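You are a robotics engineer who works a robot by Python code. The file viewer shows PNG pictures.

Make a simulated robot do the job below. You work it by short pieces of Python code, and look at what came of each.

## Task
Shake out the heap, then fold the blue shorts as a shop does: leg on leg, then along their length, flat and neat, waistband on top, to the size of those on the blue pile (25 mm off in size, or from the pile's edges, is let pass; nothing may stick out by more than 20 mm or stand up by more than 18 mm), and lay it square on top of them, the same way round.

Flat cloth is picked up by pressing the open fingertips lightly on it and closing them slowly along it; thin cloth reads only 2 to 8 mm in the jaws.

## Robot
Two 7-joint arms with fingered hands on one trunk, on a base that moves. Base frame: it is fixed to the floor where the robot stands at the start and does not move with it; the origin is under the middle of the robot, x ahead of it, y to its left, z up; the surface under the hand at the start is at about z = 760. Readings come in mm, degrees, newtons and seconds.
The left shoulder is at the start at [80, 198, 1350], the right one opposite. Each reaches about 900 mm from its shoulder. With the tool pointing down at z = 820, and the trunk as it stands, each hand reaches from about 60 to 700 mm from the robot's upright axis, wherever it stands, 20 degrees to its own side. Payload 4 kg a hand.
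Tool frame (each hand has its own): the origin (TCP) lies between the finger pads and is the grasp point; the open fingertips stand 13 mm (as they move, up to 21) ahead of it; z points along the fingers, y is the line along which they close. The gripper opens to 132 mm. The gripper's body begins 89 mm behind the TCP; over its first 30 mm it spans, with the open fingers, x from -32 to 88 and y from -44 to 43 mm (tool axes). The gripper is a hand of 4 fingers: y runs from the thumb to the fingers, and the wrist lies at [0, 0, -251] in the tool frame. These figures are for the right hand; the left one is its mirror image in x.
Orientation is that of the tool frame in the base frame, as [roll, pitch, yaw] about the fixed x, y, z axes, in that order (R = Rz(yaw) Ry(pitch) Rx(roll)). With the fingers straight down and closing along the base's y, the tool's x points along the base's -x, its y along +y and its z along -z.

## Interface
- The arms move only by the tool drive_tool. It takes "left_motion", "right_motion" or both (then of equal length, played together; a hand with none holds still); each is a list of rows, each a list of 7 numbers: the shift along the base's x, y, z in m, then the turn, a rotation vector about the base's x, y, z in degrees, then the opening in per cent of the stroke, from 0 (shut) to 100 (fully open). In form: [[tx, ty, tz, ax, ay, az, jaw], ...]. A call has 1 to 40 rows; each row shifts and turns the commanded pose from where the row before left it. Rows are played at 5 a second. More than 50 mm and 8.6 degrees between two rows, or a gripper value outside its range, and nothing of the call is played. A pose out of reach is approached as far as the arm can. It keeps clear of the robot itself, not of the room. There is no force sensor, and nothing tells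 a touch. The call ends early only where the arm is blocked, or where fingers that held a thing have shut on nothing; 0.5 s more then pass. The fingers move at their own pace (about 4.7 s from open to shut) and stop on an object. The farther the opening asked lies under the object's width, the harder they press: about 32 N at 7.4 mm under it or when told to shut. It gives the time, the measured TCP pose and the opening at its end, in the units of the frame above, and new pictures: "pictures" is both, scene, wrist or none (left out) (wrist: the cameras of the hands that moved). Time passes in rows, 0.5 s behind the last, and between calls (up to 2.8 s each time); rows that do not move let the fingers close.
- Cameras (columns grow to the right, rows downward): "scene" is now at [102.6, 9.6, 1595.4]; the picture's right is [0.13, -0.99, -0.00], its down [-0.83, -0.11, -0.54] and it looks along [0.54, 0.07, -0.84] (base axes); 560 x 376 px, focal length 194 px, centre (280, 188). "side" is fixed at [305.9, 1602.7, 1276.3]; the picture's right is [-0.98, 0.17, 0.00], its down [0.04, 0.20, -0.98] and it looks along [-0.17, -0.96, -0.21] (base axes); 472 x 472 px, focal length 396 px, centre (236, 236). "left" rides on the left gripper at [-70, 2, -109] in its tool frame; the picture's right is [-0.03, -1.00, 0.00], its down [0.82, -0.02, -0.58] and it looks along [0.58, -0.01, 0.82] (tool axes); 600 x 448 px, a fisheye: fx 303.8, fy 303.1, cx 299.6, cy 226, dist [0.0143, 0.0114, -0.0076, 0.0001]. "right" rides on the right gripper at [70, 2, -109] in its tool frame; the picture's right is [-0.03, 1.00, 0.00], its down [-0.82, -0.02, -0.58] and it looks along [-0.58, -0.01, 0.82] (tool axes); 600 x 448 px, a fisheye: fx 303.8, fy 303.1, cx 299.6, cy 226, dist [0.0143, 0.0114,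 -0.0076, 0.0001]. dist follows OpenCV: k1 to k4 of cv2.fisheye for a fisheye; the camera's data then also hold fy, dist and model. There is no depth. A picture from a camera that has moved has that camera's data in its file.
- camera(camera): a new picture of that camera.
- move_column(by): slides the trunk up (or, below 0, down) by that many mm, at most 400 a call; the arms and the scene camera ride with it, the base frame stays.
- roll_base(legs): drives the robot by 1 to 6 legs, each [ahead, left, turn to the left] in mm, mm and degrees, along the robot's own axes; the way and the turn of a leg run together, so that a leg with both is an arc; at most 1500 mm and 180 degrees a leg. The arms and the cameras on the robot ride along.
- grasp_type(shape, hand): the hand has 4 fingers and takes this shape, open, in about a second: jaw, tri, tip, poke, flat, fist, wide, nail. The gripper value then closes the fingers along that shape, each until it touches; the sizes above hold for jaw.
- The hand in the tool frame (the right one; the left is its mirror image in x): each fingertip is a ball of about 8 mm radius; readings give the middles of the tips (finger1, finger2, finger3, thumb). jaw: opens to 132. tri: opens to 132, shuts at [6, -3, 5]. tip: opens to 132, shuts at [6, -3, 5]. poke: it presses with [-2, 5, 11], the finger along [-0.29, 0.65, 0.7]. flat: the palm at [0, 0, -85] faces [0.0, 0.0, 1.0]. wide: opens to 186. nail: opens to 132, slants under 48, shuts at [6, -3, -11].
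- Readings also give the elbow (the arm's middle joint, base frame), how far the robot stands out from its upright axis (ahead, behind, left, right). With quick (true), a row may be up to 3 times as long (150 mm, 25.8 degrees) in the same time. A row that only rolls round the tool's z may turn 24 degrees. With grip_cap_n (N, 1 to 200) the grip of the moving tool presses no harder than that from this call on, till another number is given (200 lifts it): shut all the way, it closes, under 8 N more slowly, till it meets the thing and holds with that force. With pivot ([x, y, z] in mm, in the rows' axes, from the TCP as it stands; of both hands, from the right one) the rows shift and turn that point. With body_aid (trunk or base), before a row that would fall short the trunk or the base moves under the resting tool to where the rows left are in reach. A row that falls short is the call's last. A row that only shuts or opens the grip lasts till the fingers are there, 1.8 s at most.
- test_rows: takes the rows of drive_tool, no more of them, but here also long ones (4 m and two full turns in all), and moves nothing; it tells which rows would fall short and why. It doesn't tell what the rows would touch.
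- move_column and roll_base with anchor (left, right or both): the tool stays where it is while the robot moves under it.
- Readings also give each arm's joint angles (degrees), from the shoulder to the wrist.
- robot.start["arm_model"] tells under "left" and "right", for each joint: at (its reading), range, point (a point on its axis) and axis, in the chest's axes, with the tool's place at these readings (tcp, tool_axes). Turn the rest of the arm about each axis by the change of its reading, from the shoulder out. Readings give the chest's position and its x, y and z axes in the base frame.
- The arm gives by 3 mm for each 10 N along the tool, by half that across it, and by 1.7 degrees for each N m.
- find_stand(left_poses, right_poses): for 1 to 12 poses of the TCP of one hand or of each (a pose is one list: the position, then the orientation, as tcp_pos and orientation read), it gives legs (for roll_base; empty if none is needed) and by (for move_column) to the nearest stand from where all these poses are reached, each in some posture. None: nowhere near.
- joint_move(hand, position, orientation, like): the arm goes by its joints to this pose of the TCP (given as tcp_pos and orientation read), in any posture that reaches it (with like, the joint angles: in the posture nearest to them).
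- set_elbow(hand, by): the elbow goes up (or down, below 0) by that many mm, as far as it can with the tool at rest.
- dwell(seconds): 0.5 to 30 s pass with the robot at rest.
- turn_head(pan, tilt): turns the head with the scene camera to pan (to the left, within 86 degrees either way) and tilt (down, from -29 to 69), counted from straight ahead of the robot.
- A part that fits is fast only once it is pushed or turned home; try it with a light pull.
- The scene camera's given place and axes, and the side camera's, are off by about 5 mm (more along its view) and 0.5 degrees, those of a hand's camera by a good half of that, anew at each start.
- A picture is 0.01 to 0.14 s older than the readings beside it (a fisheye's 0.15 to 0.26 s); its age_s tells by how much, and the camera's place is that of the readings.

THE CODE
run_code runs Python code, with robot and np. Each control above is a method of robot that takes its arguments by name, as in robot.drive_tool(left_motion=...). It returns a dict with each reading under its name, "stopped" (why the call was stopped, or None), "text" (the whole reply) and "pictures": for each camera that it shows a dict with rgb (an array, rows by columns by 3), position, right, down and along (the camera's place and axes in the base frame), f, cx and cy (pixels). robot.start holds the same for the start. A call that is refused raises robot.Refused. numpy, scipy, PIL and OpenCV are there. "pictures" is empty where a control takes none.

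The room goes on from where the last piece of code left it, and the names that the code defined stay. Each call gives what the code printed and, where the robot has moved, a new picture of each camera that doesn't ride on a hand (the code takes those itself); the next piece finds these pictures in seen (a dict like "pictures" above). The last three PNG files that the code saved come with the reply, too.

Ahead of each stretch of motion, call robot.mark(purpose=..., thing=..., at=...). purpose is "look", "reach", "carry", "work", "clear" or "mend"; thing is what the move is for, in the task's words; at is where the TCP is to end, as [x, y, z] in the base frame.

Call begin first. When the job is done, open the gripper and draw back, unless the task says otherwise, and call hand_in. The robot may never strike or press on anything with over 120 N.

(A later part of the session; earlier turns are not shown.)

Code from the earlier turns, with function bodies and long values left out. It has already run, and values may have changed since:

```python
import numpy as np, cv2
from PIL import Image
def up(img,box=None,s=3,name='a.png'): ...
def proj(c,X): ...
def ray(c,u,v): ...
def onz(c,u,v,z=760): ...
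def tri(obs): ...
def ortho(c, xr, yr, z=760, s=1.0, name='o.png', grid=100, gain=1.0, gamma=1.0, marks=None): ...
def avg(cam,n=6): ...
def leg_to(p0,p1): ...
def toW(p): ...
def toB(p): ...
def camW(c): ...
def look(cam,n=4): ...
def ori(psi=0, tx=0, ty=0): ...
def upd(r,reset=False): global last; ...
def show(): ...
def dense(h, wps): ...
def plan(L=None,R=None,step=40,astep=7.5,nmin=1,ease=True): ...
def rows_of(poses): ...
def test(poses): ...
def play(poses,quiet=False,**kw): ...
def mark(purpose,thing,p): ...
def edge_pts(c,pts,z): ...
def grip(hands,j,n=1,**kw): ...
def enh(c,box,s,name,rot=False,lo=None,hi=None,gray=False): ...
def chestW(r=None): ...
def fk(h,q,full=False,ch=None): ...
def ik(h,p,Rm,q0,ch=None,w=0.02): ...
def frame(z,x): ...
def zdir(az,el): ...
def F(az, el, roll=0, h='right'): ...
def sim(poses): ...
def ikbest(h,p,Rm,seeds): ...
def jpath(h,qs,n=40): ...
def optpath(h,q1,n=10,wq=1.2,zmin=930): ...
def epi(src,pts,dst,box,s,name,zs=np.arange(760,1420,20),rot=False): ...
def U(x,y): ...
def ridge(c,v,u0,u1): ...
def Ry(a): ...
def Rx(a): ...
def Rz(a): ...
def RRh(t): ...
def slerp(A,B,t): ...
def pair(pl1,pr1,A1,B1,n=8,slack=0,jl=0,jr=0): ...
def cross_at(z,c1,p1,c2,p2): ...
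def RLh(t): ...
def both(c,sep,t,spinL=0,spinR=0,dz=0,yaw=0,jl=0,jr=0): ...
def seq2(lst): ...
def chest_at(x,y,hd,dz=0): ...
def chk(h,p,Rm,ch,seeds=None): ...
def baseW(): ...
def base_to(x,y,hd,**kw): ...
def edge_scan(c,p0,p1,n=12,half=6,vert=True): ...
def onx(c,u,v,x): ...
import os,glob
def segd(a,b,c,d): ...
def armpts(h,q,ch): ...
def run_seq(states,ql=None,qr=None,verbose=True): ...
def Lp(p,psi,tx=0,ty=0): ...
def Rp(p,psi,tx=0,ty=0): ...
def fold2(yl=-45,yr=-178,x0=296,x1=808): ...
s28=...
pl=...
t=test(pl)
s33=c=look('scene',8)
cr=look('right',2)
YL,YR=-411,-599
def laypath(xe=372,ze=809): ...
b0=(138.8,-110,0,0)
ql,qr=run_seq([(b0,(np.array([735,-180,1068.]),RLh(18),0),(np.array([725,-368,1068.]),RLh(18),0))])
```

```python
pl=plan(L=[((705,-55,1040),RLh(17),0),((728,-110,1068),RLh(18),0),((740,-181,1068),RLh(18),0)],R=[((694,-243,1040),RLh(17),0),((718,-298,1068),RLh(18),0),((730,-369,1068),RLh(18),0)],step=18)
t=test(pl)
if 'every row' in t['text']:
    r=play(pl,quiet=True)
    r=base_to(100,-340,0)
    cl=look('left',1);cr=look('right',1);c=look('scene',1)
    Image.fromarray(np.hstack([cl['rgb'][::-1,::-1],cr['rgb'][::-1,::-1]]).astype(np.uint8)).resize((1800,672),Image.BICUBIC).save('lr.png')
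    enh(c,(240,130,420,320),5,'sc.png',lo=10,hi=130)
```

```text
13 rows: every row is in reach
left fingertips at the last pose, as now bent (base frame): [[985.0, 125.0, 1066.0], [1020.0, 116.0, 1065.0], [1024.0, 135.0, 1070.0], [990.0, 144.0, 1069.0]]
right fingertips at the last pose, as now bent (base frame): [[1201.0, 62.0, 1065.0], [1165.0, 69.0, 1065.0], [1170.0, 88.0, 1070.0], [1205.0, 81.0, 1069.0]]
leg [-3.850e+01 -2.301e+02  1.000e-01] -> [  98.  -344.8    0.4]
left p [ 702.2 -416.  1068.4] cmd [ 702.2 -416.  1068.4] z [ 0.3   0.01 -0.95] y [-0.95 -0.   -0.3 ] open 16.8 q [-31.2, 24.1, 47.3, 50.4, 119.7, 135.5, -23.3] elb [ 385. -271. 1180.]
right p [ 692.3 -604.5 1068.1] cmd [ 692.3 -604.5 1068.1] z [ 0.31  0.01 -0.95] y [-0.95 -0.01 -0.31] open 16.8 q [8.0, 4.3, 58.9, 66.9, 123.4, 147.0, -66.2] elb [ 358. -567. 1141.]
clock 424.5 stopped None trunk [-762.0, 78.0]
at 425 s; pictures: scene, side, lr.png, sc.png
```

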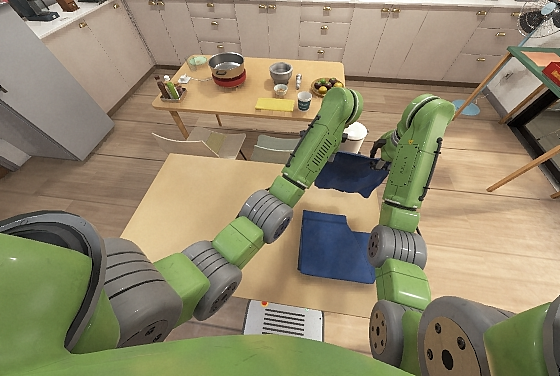

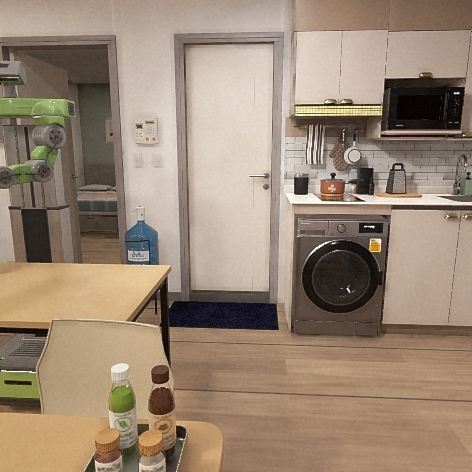

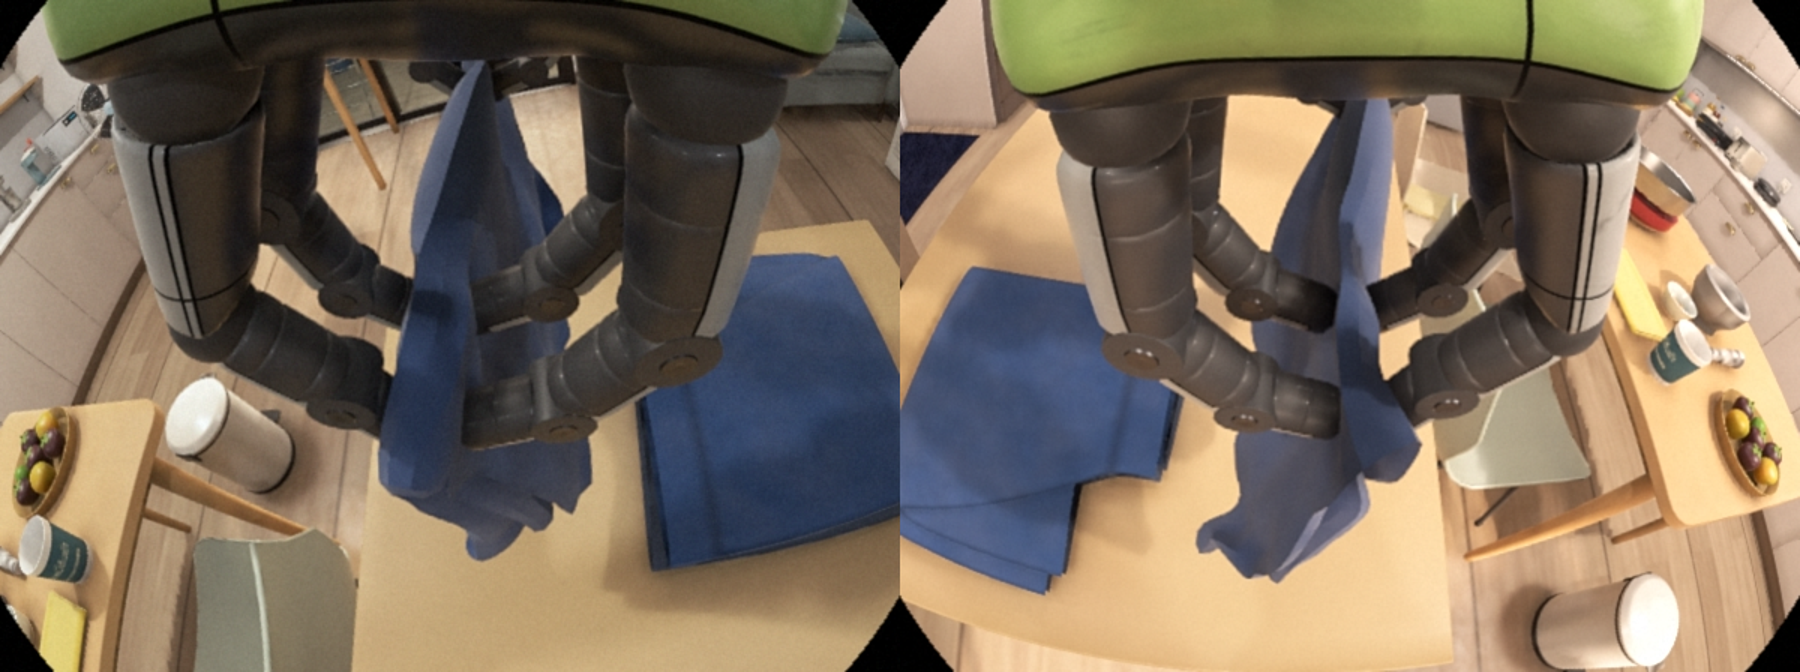

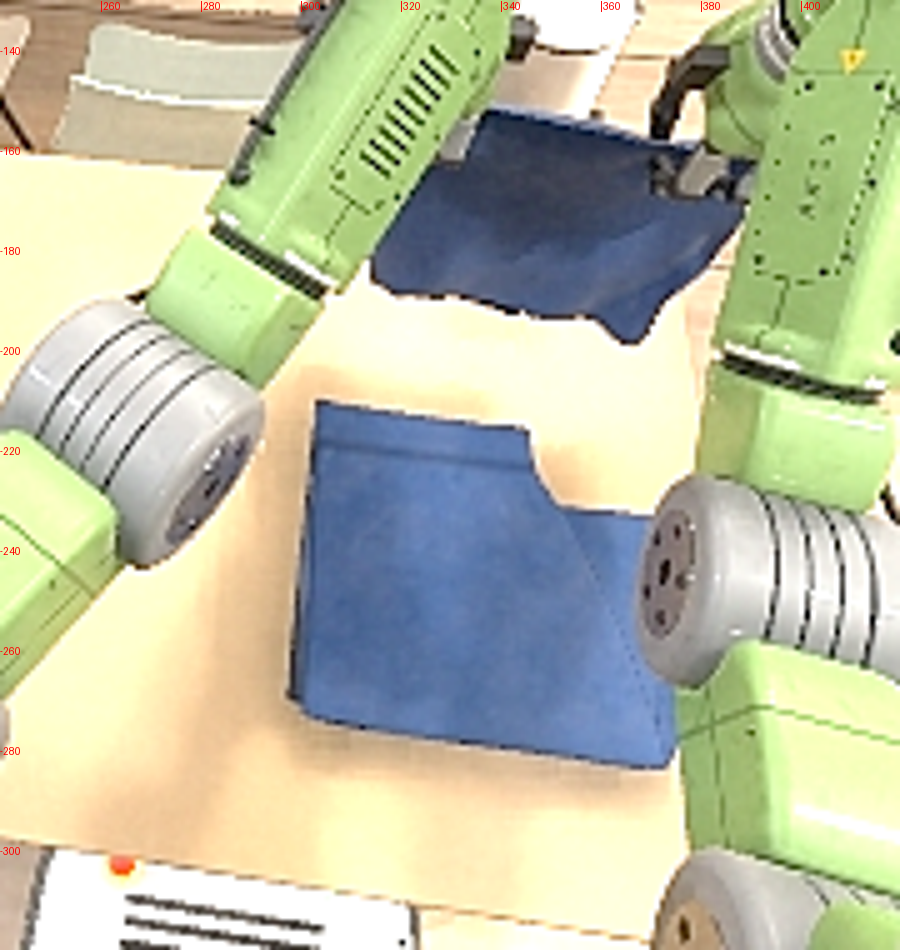

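```python
l34=cl=look('left',6);r34=cr=look('right',6);s34=c=look('scene',4)
ortho(cl,(300,660),(-720,-330),789,2.4,'o1.png',50,gamma=.7)
ortho(cr,(300,660),(-720,-330),789,2.4,'o2.png',50,gamma=.8)
ortho(c,(300,660),(-720,-330),789,2.4,'o3.png',50,gamma=.8)
print(cl['position'],cr['position'],c['position'])
```

```text
[ 666.43759464 -345.28584167 1171.8       ] [ 658.65424527 -671.40768925 1170.5       ] [ 206.48774771 -336.57158235 1597.1       ]
at 428 s; pictures: o1.png, o2.png, o3.png
```

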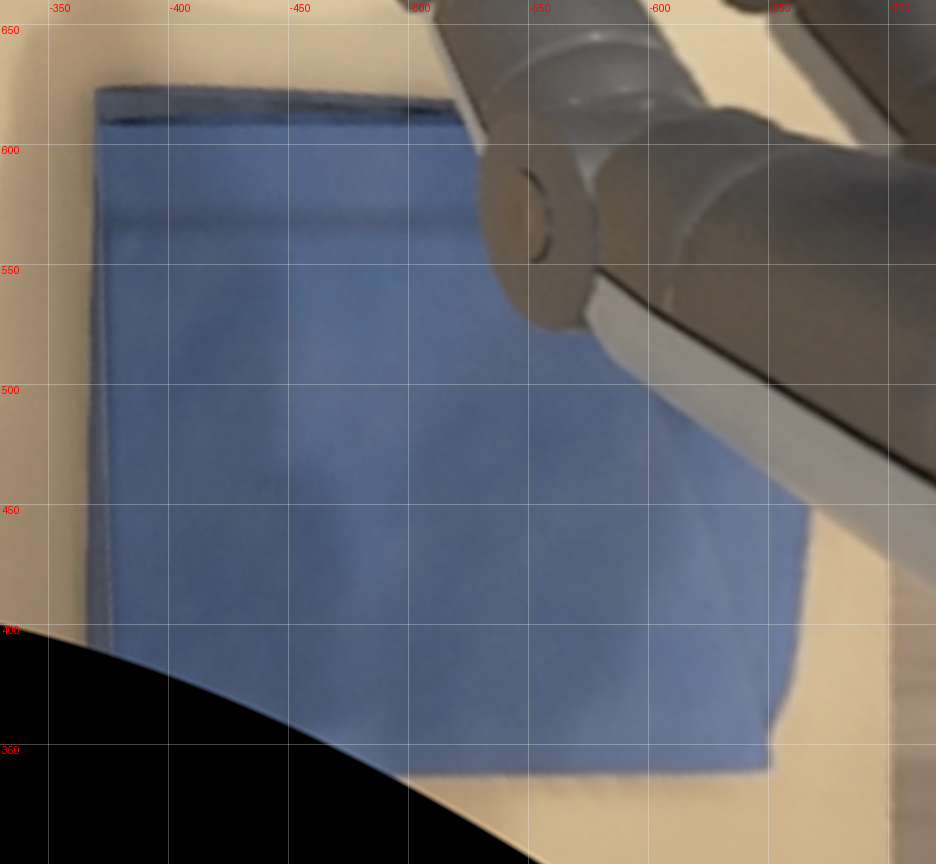

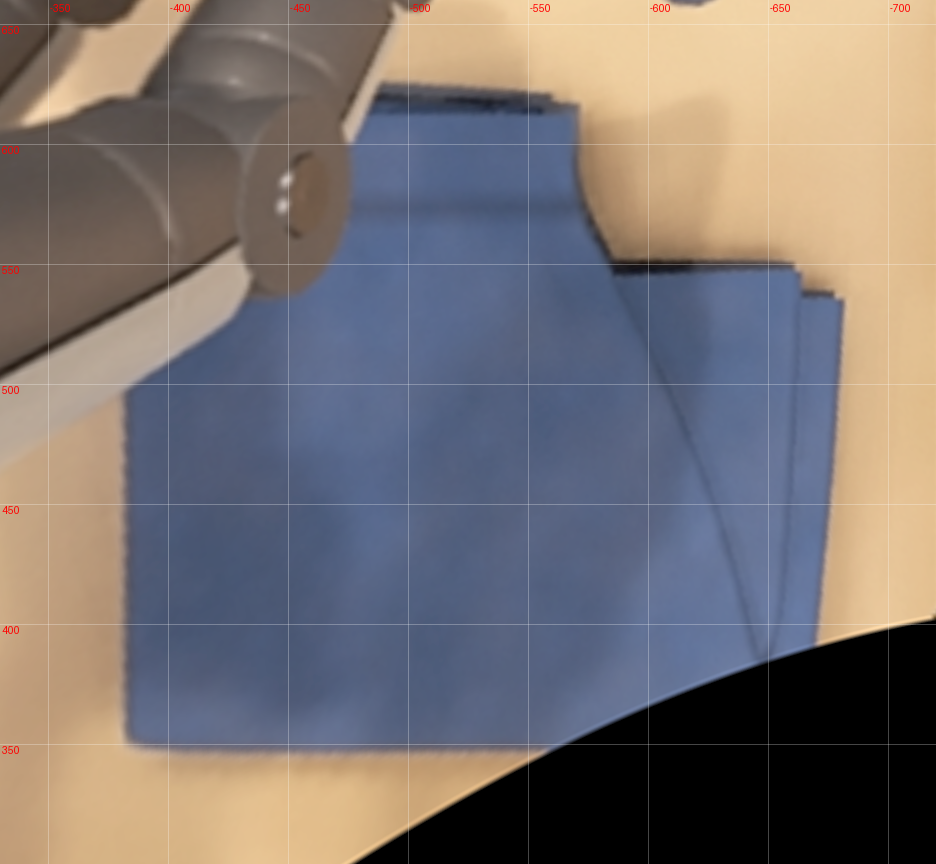

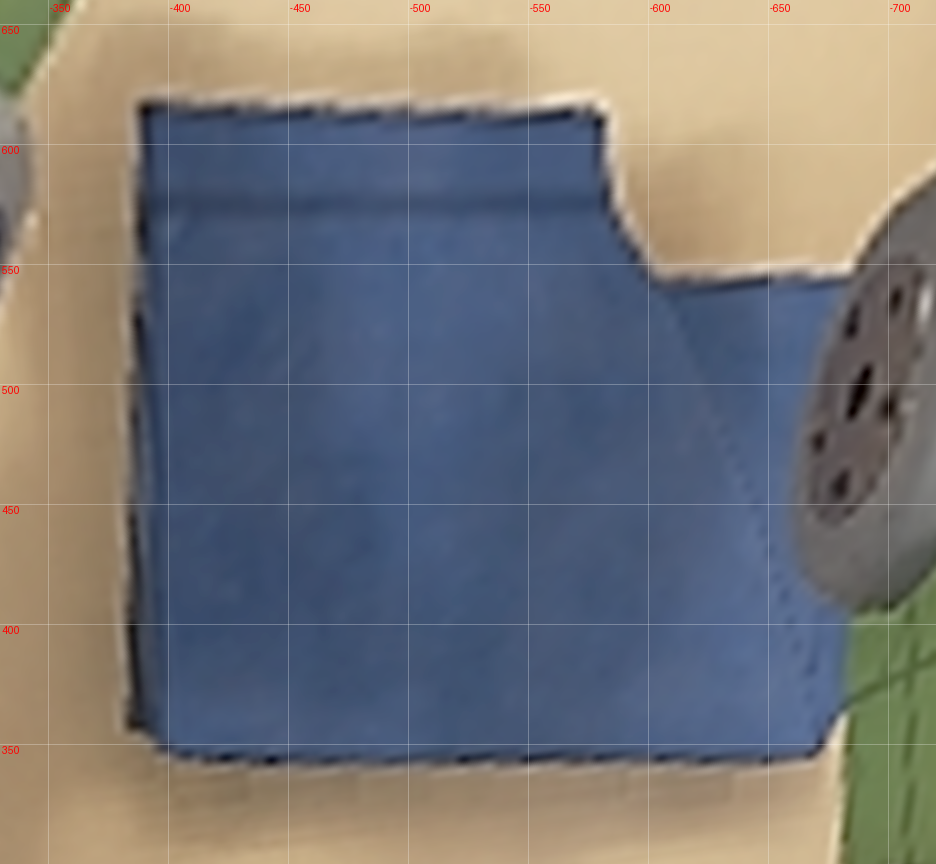

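```python
YL,YR=-414,-602
pts=[(688,1030,18),(675,1000,18),(590,950,18),(500,893,17),(420,843,15),(385,820,14),(369,813,13)]
pl=plan(L=[((x+9,YL,z),RLh(t),0) for x,z,t in pts],R=[((x,YR,z),RLh(t),0) for x,z,t in pts],step=15)
t=test(pl)
if 'every row' in t['text']:
    r=play(pl)
    l35=cl=look('left',4);r35=cr=look('right',4);s35=c=look('scene',4)
    Image.fromarray(np.hstack([cl['rgb'][::-1,::-1],cr['rgb'][::-1,::-1]]).astype(np.uint8)).resize((1800,672),Image.BICUBIC).save('lr.png')
    ortho(c,(300,700),(-720,-330),803,2.4,'o3.png',50,gamma=.8)
```

```text
30 rows: right hand would fall short: row 25, 26, 27, 28, 29, 30 (row 25: the arm would meet the robot's body; short by 10.0 mm and 0.0 degrees; no clear posture reaches the last pose from here; it does with the base 71.0 mm ahead and 71.0 to the left; it does with the tool turned by [-3.0, -14.0, -3.0] degrees about the base axes; with body_aid the robot looks for a place from which the rows are in reach)
left fingertips at the last pose, as now bent (base frame): [[1124.0, -281.0, 811.0], [1159.0, -290.0, 810.0], [1163.0, -271.0, 813.0], [1128.0, -263.0, 813.0]]
right fingertips at the last pose, as now bent (base frame): [[1338.0, -341.0, 811.0], [1303.0, -336.0, 811.0], [1307.0, -317.0, 814.0], [1343.0, -324.0, 814.0]]
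at 428 s; pictures: scene, side
```

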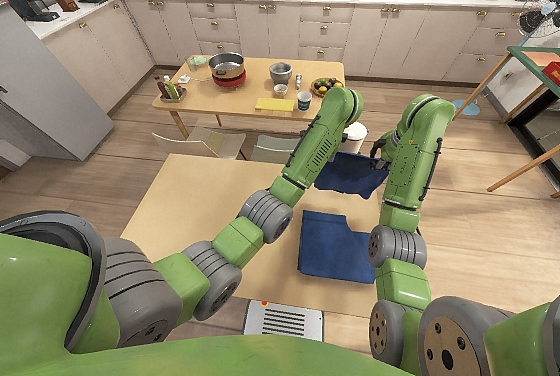

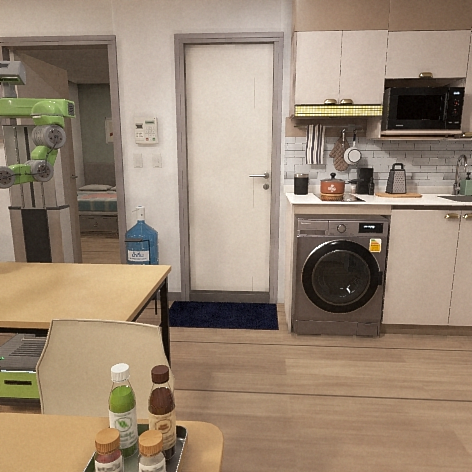

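```python
for te in (6,0):
    pts=[(688,1030,18),(675,1000,17),(590,950,14),(500,893,te+4),(420,843,te+1),(385,820,te),(366,813,te)]
    pl=plan(L=[((x+9,YL,z),RLh(t),0) for x,z,t in pts],R=[((x,YR,z),RLh(t),0) for x,z,t in pts],step=15)
    t=test(pl)
```

```text
30 rows: right hand would fall short: row 28, 29, 30 (row 28: the arm would meet the robot's body; short by 12.0 mm and 0.0 degrees; no clear posture reaches the last pose from here; it does with the base 0.0 mm ahead and 100.0 to the left; it does with the tool turned by [8.0, -13.0, -1.0] degrees about the base axes; with body_aid the robot looks for a place from which the rows are in reach)
left fingertips at the last pose, as now bent (base frame): [[1123.0, -285.0, 812.0], [1158.0, -294.0, 811.0], [1163.0, -275.0, 811.0], [1128.0, -266.0, 811.0]]
right fingertips at the last pose, as now bent (base frame): [[1338.0, -345.0, 812.0], [1302.0, -340.0, 811.0], [1307.0, -320.0, 813.0], [1342.0, -328.0, 812.0]]
30 rows: right hand would fall short: row 30 (row 30: the arm would meet the robot's body; short by 7.0 mm and 0.0 degrees; the last pose is in reach with the trunk moved by -100.0 mm; with body_aid the robot looks for a place from which the rows are in reach)
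left fingertips at the last pose, as now bent (base frame): [[1123.0, -285.0, 813.0], [1158.0, -294.0, 812.0], [1163.0, -275.0, 810.0], [1128.0, -266.0, 810.0]]
right fingertips at the last pose, as now bent (base frame): [[1338.0, -345.0, 813.0], [1302.0, -340.0, 813.0], [1307.0, -320.0, 812.0], [1342.0, -328.0, 811.0]]
at 428 s; pictures: scene, side
```

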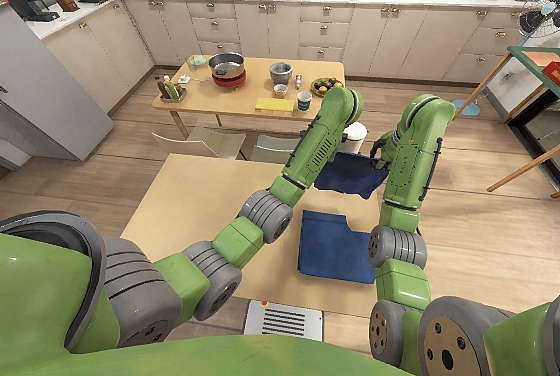

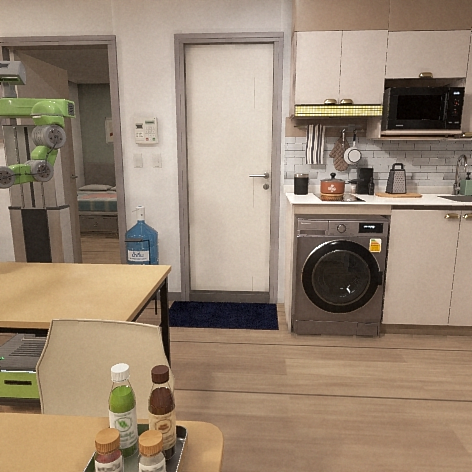

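```python
r=base_to(8,-365,0,anchor='both')
pts=[(686,1030,18),(673,1000,18),(590,950,18),(500,893,17),(420,843,15),(385,820,14),(369,813,13)]
pl=plan(L=[((x+9,YL,z),RLh(t),0) for x,z,t in pts],R=[((x,YR,z),RLh(t),0) for x,z,t in pts],step=15)
t=test(pl)
l34b=cl=look('left',3);r34b=cr=look('right',3)
ortho(cl,(300,660),(-720,-330),789,2,'o1.png',50,gamma=.7)
ortho(cr,(300,660),(-720,-330),789,2,'o2.png',50,gamma=.8)
```

```text
leg [-90.1 -19.9  -0.4] -> [  13.8 -364.8    0. ]
left p [ 703.5 -414.1 1068.1] cmd [ 703.5 -414.1 1068.1] z [ 0.29  0.01 -0.96] y [-0.96 -0.01 -0.29] open 16.8 q [-24.6, 46.1, 28.4, 38.4, 131.4, 120.1, -17.6] elb [ 356. -290. 1226.]
right p [ 693.6 -602.5 1067.3] cmd [ 693.6 -602.5 1067.3] z [ 0.3   0.01 -0.95] y [-0.95 -0.01 -0.3 ] open 16.8 q [4.1, 28.3, 39.9, 54.5, 132.7, 132.9, -53.2] elb [ 338. -581. 1175.]
clock 430.4 stopped None trunk [-762.0, 78.0]
30 rows: every row is in reach
left fingertips at the last pose, as now bent (base frame): [[1125.0, -283.0, 812.0], [1160.0, -292.0, 811.0], [1164.0, -273.0, 814.0], [1129.0, -264.0, 814.0]]
right fingertips at the last pose, as now bent (base frame): [[1340.0, -343.0, 812.0], [1304.0, -337.0, 811.0], [1308.0, -318.0, 815.0], [1344.0, -326.0, 814.0]]
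at 431 s; pictures: scene, side, o1.png, o2.png
```

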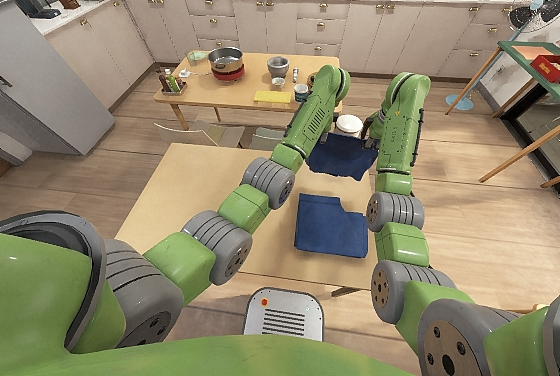

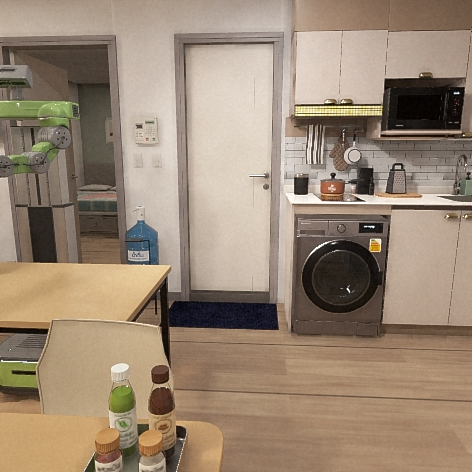

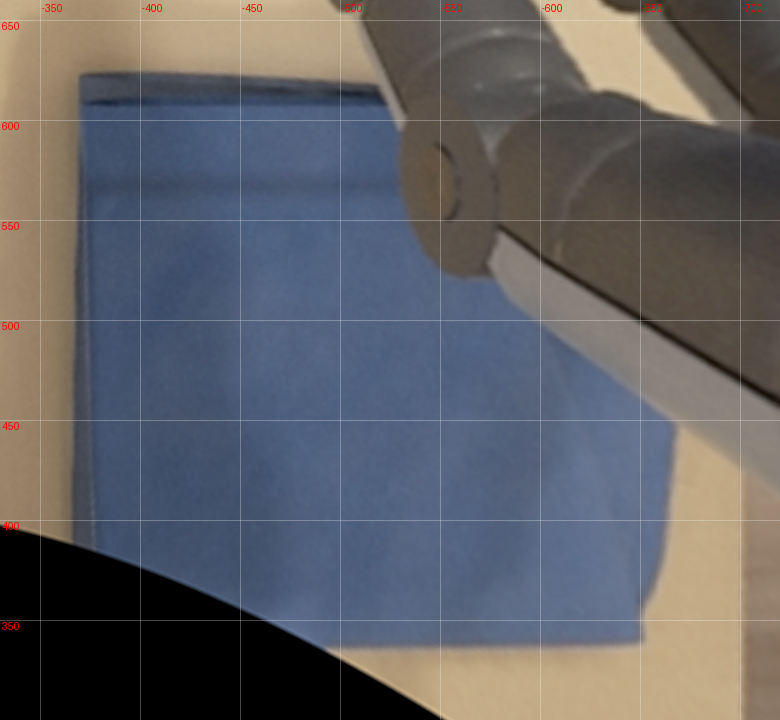

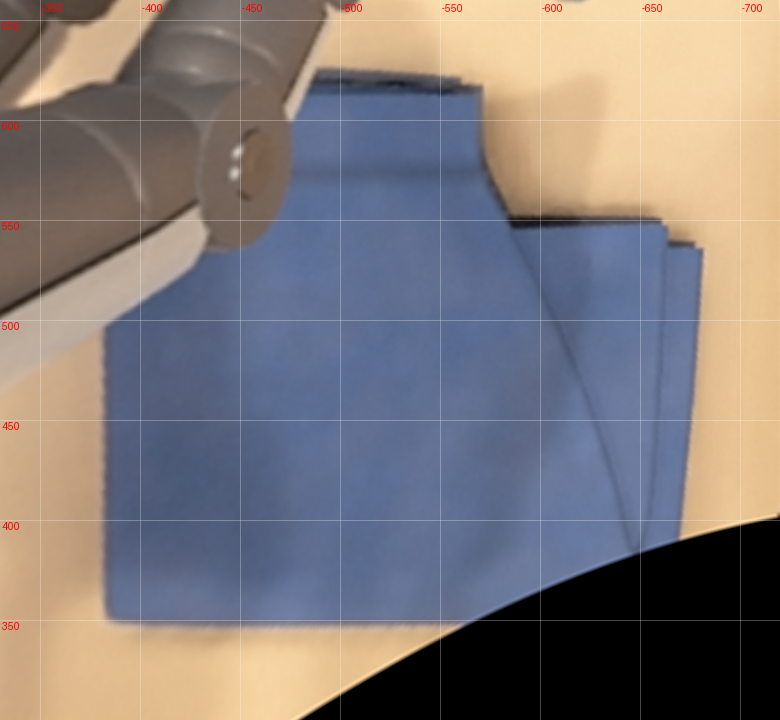

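```python
pts=[(686,1030,18),(673,1000,18),(590,950,18),(505,896,17)]
pl=plan(L=[((x+9,YL,z),RLh(t),0) for x,z,t in pts],R=[((x,YR,z),RLh(t),0) for x,z,t in pts],step=15)
r=play(pl)
l35=cl=look('left',3);r35=cr=look('right',3);s35=c=look('scene',4)
Image.fromarray(np.hstack([cl['rgb'][::-1,::-1],cr['rgb'][::-1,::-1]]).astype(np.uint8)).resize((1800,672),Image.BICUBIC).save('lr.png')
enh(c,(270,160,400,280),7,'sc.png',lo=10,hi=130)
```

```text
left p [ 511.8 -413.9  897.4] cmd [ 514. -414.  896.] z [ 0.29  0.   -0.96] y [-0.96  0.   -0.29] open 16.8 q [-35.2, -1.1, 37.0, 73.9, 130.5, 117.8, -6.3] elb [ 193. -239. 1069.]
right p [ 503.4 -601.5  896.9] cmd [ 505. -602.  896.] z [ 0.29 -0.   -0.96] y [-0.96 -0.   -0.29] open 16.8 q [6.0, -17.1, 38.8, 91.9, 141.3, 119.0, -46.4] elb [ 136. -567. 1049.]
clock 436.3 stopped None trunk [-762.0, 78.0]
  > left joints allow a turn about the tool's z of: [170.0, -180.0]
  > right joints allow a turn about the tool's z of: [220.0, -130.0]
at 436 s; pictures: scene, side, lr.png, sc.png
```

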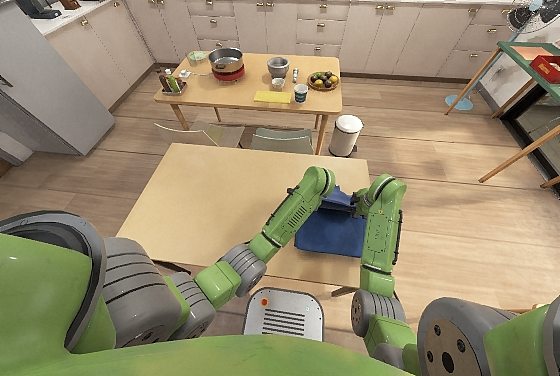

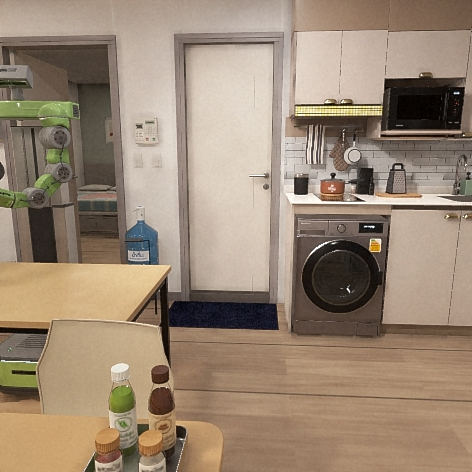

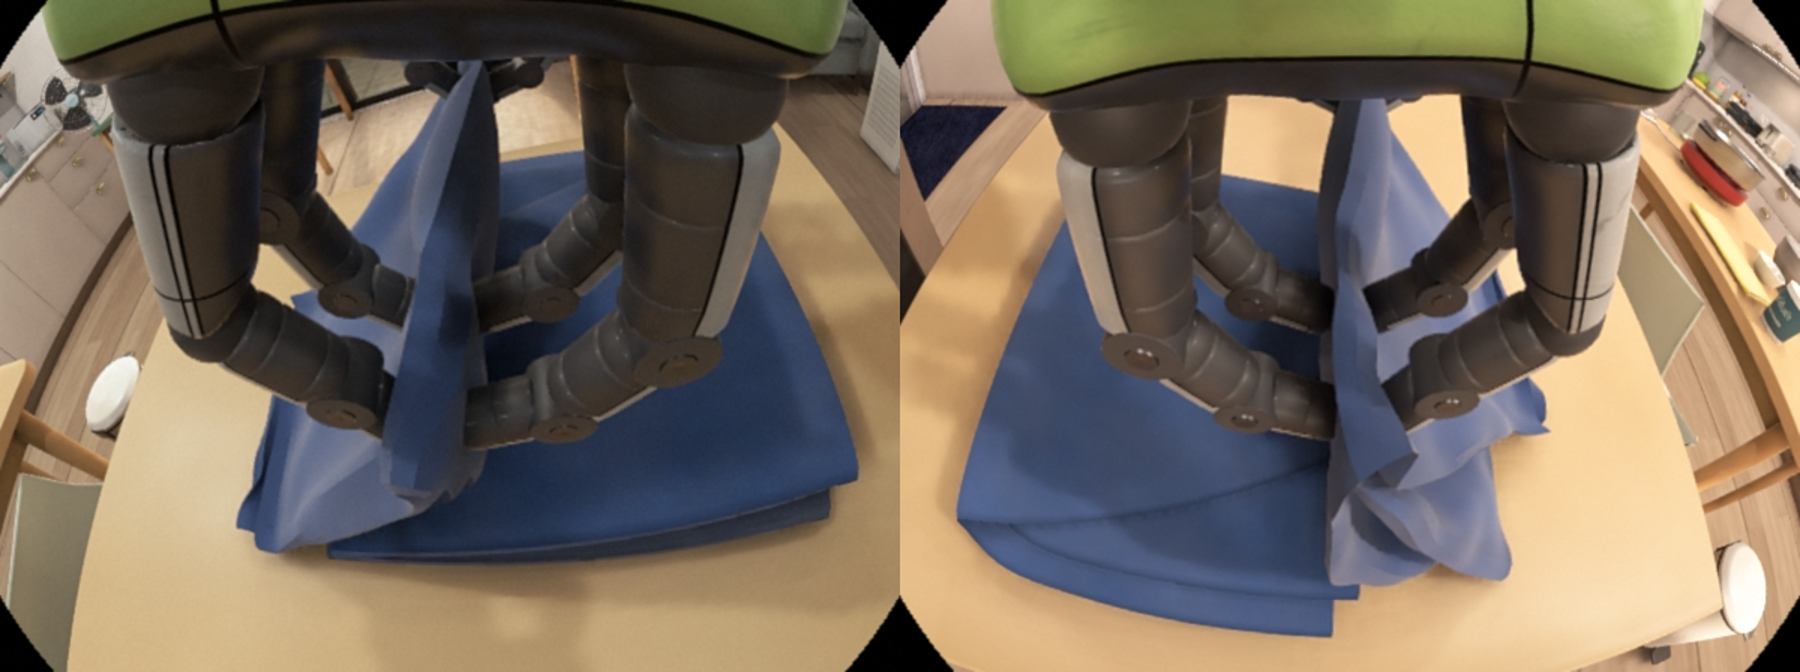

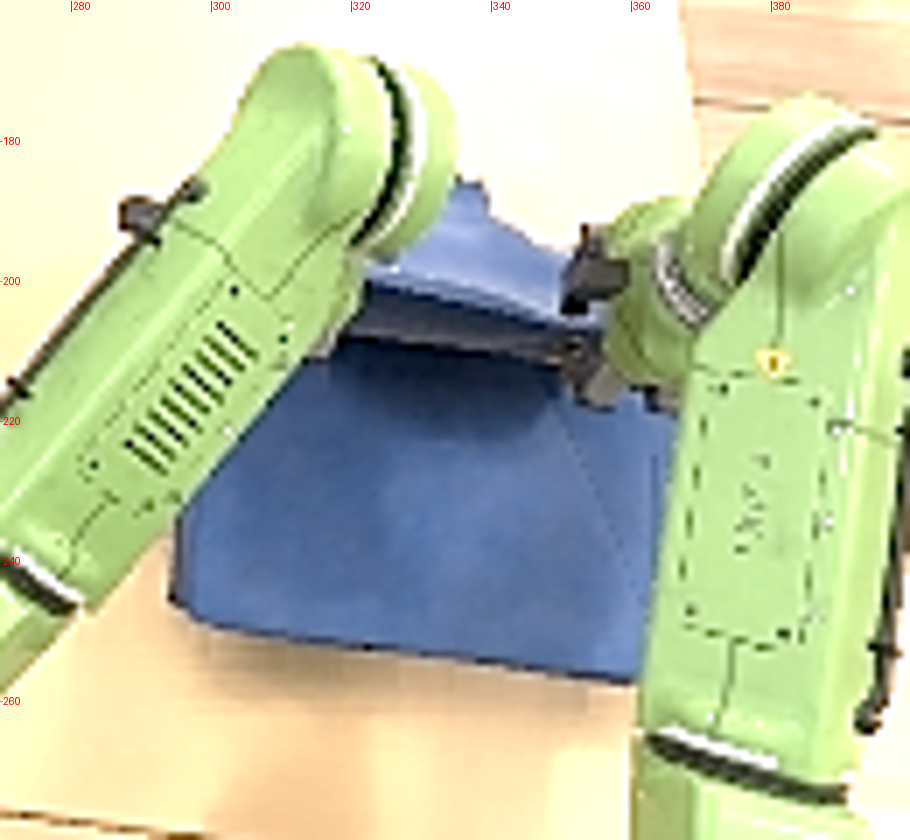

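```python
r35=cr=look('right',8)
enh(cr,(160,30,340,200),6,'r.png',rot=True)
ortho(cr,(450,720),(-720,-480),775,3.5,'o2.png',50,gamma=.9)
```

```text
at 436 s; pictures: r.png, o2.png
```

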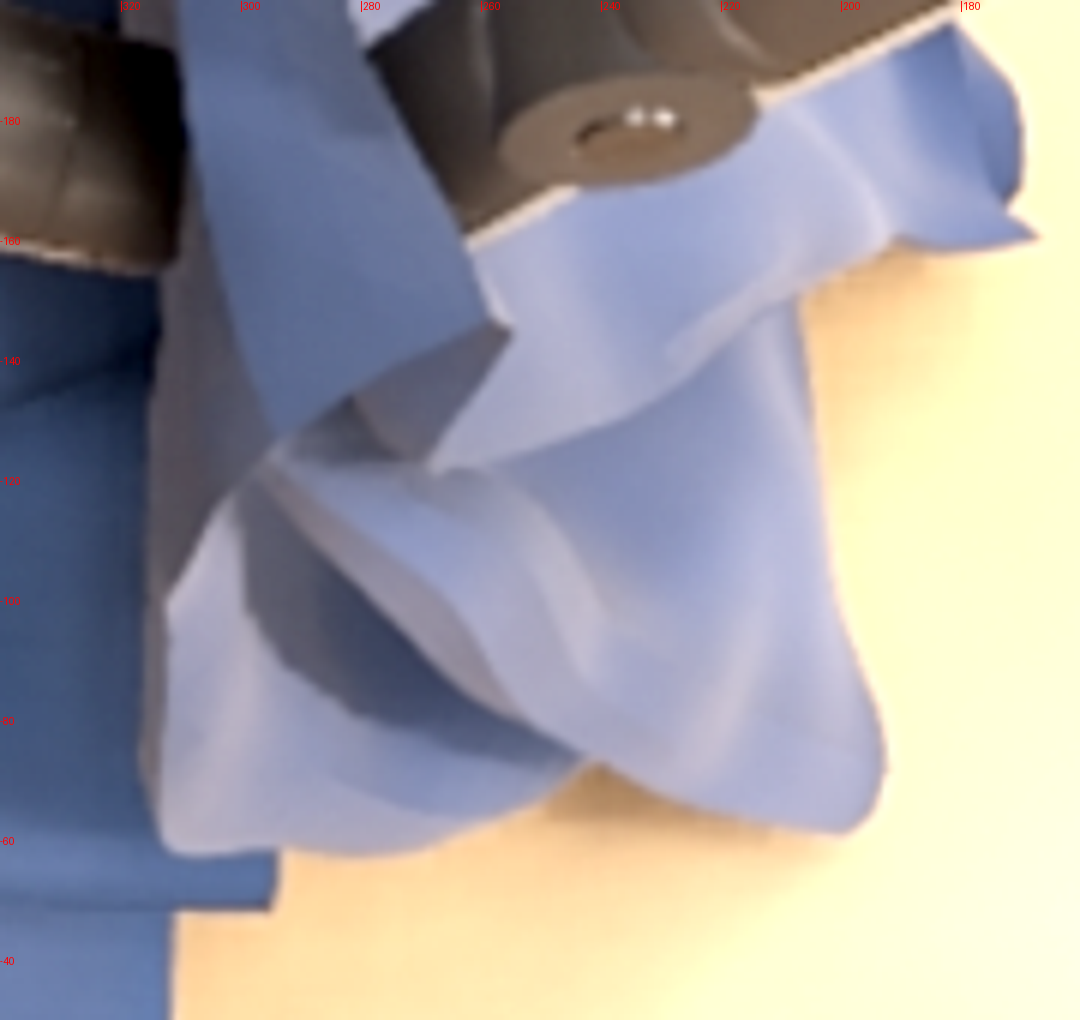

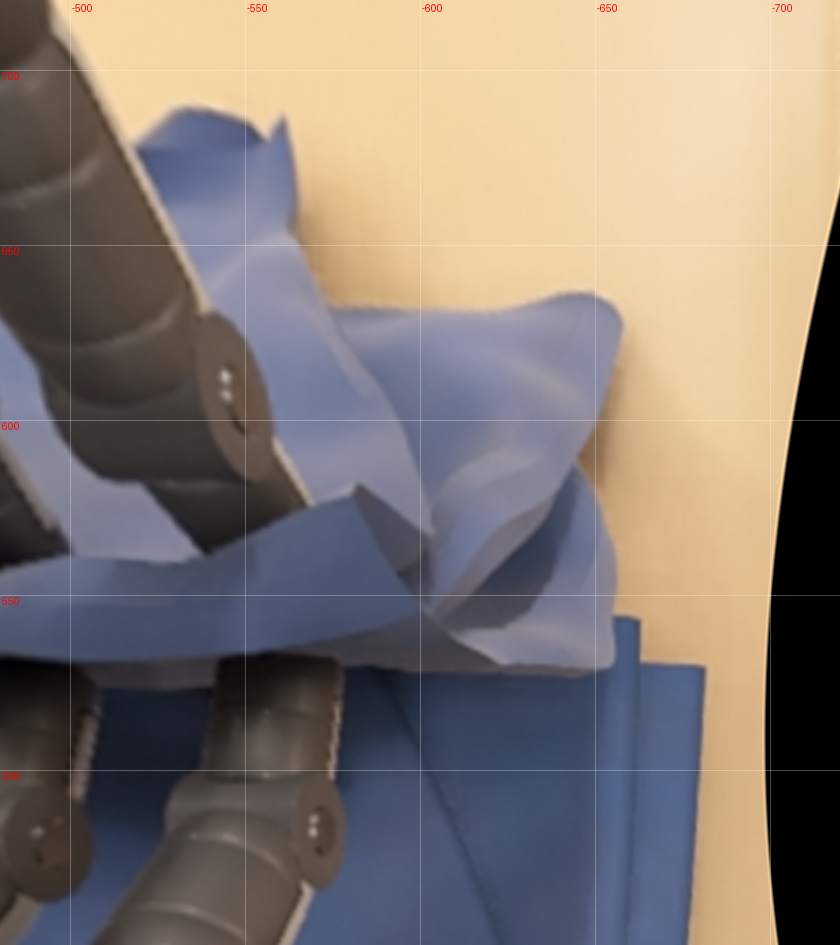

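```python
pts=[(420,843,15),(388,820,14),(369,813,13)]
pl=plan(L=[((x+9,YL,z),RLh(t),0) for x,z,t in pts],R=[((x,YR,z),RLh(t),0) for x,z,t in pts],step=13)
t=test(pl)
if 'every row' in t['text']:
    r=play(pl)
    l36=cl=look('left',4);r36=cr=look('right',4);s36=c=look('scene',4)
    Image.fromarray(np.hstack([cl['rgb'][::-1,::-1],cr['rgb'][::-1,::-1]]).astype(np.uint8)).resize((1800,672),Image.BICUBIC).save('lr.png')
    ortho(c,(300,700),(-720,-330),803,2.4,'o3.png',50,gamma=.8)
```

```text
14 rows: every row is in reach
left fingertips at the last pose, as now bent (base frame): [[1125.0, -283.0, 812.0], [1160.0, -293.0, 811.0], [1165.0, -273.0, 814.0], [1130.0, -265.0, 813.0]]
right fingertips at the last pose, as now bent (base frame): [[1340.0, -343.0, 812.0], [1304.0, -338.0, 811.0], [1309.0, -319.0, 815.0], [1344.0, -326.0, 814.0]]
left p [ 377.  -413.9  816.2] cmd [ 378. -414.  813.] z [ 0.23 -0.   -0.97] y [-0.97  0.   -0.23] open 16.8 q [-47.1, -17.3, 32.1, 86.1, 133.8, 111.7, 9.9] elb [ 110. -187. 1039.]
right p [ 367.8 -601.2  814.7] cmd [ 369. -602.  813.] z [ 0.23 -0.   -0.97] y [-0.97  0.   -0.23] open 16.4 q [9.6, -36.8, 30.0, 105.9, 149.7, 103.7, -42.3] elb [   6. -547. 1047.]
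clock 439.7 stopped None trunk [-762.0, 78.0]
  > left joints allow a turn about the tool's z of: [190.0, -160.0]
  > right joints allow a turn about the tool's z of: [210.0, -60.0]
at 440 s; pictures: scene, side, lr.png, o3.png
```

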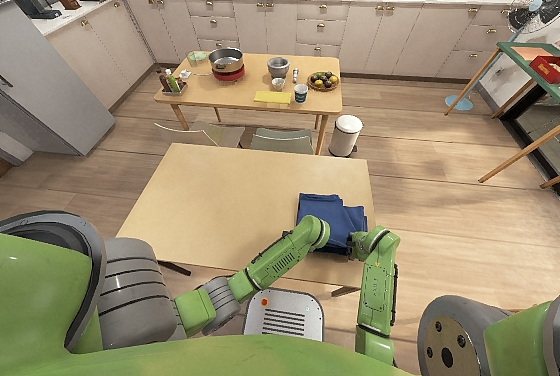

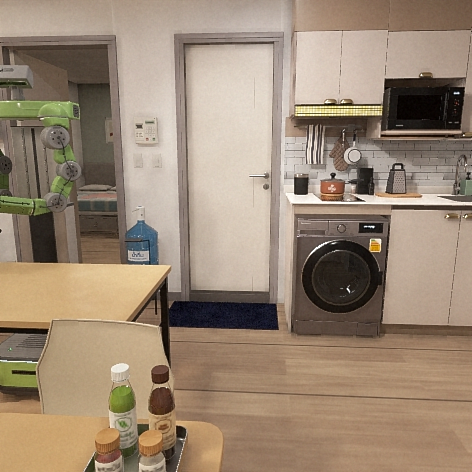

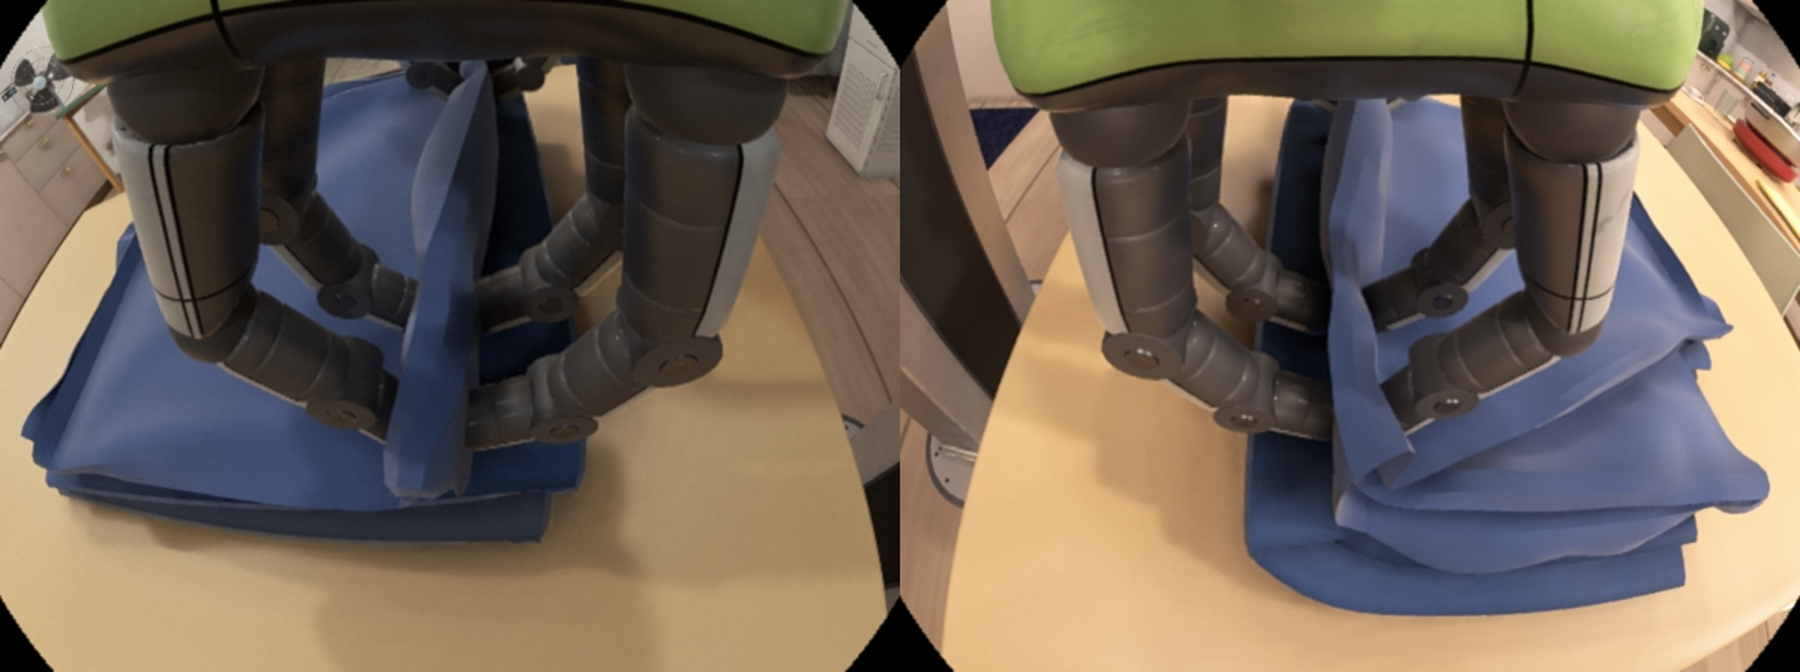

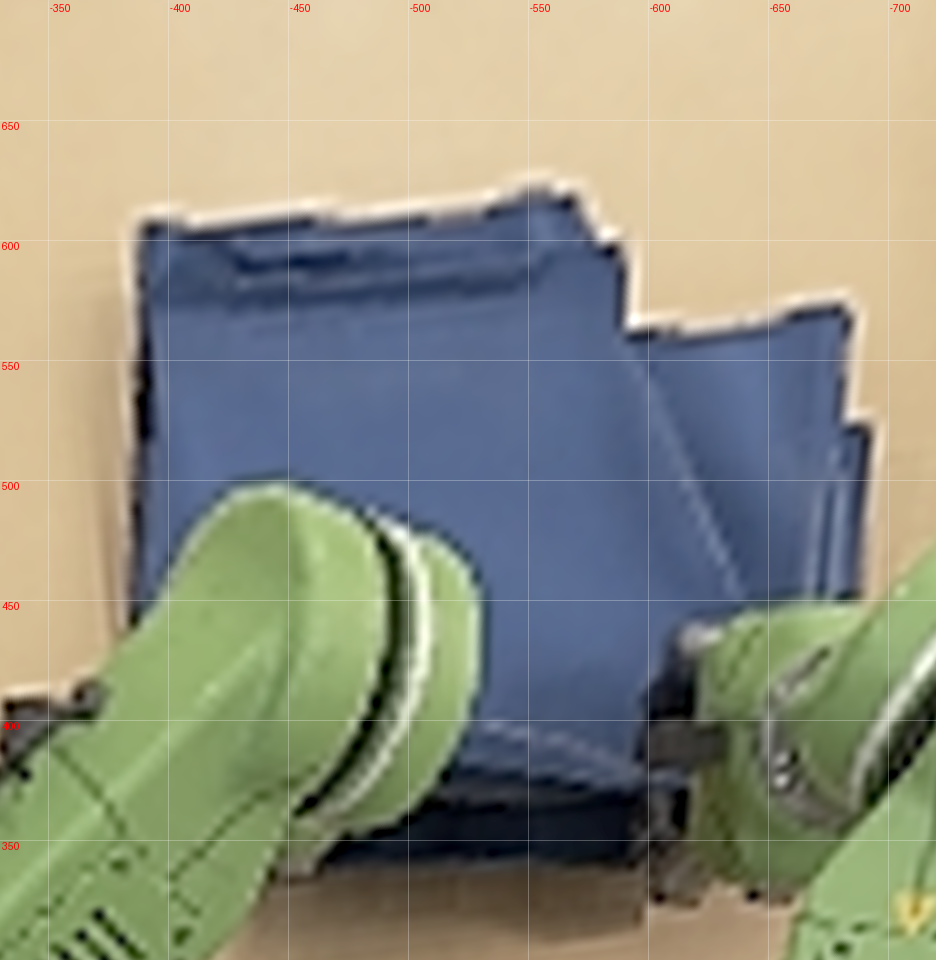

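```python
l36=cl=look('left',8);r36=cr=look('right',8)
enh(cr,(0,20,380,300),3,'r.png',rot=True)
enh(cl,(200,60,600,330),3,'l.png',rot=True)
ortho(cr,(300,660),(-720,-500),795,3,'a.png',50,gamma=.9);ortho(cl,(300,660),(-500,-330),795,3,'b.png',50,gamma=.7)
Image.fromarray(np.hstack([np.array(Image.open('b.png')),np.array(Image.open('a.png'))])).save('o2.png'); os.remove('a.png');os.remove('b.png')
print(cl['position'],cr['position'])
```

```text
[ 348.91414115 -343.64070205  921.2       ] [ 341.08342415 -669.56823981  919.4       ]
at 440 s; pictures: r.png, l.png, o2.png
```

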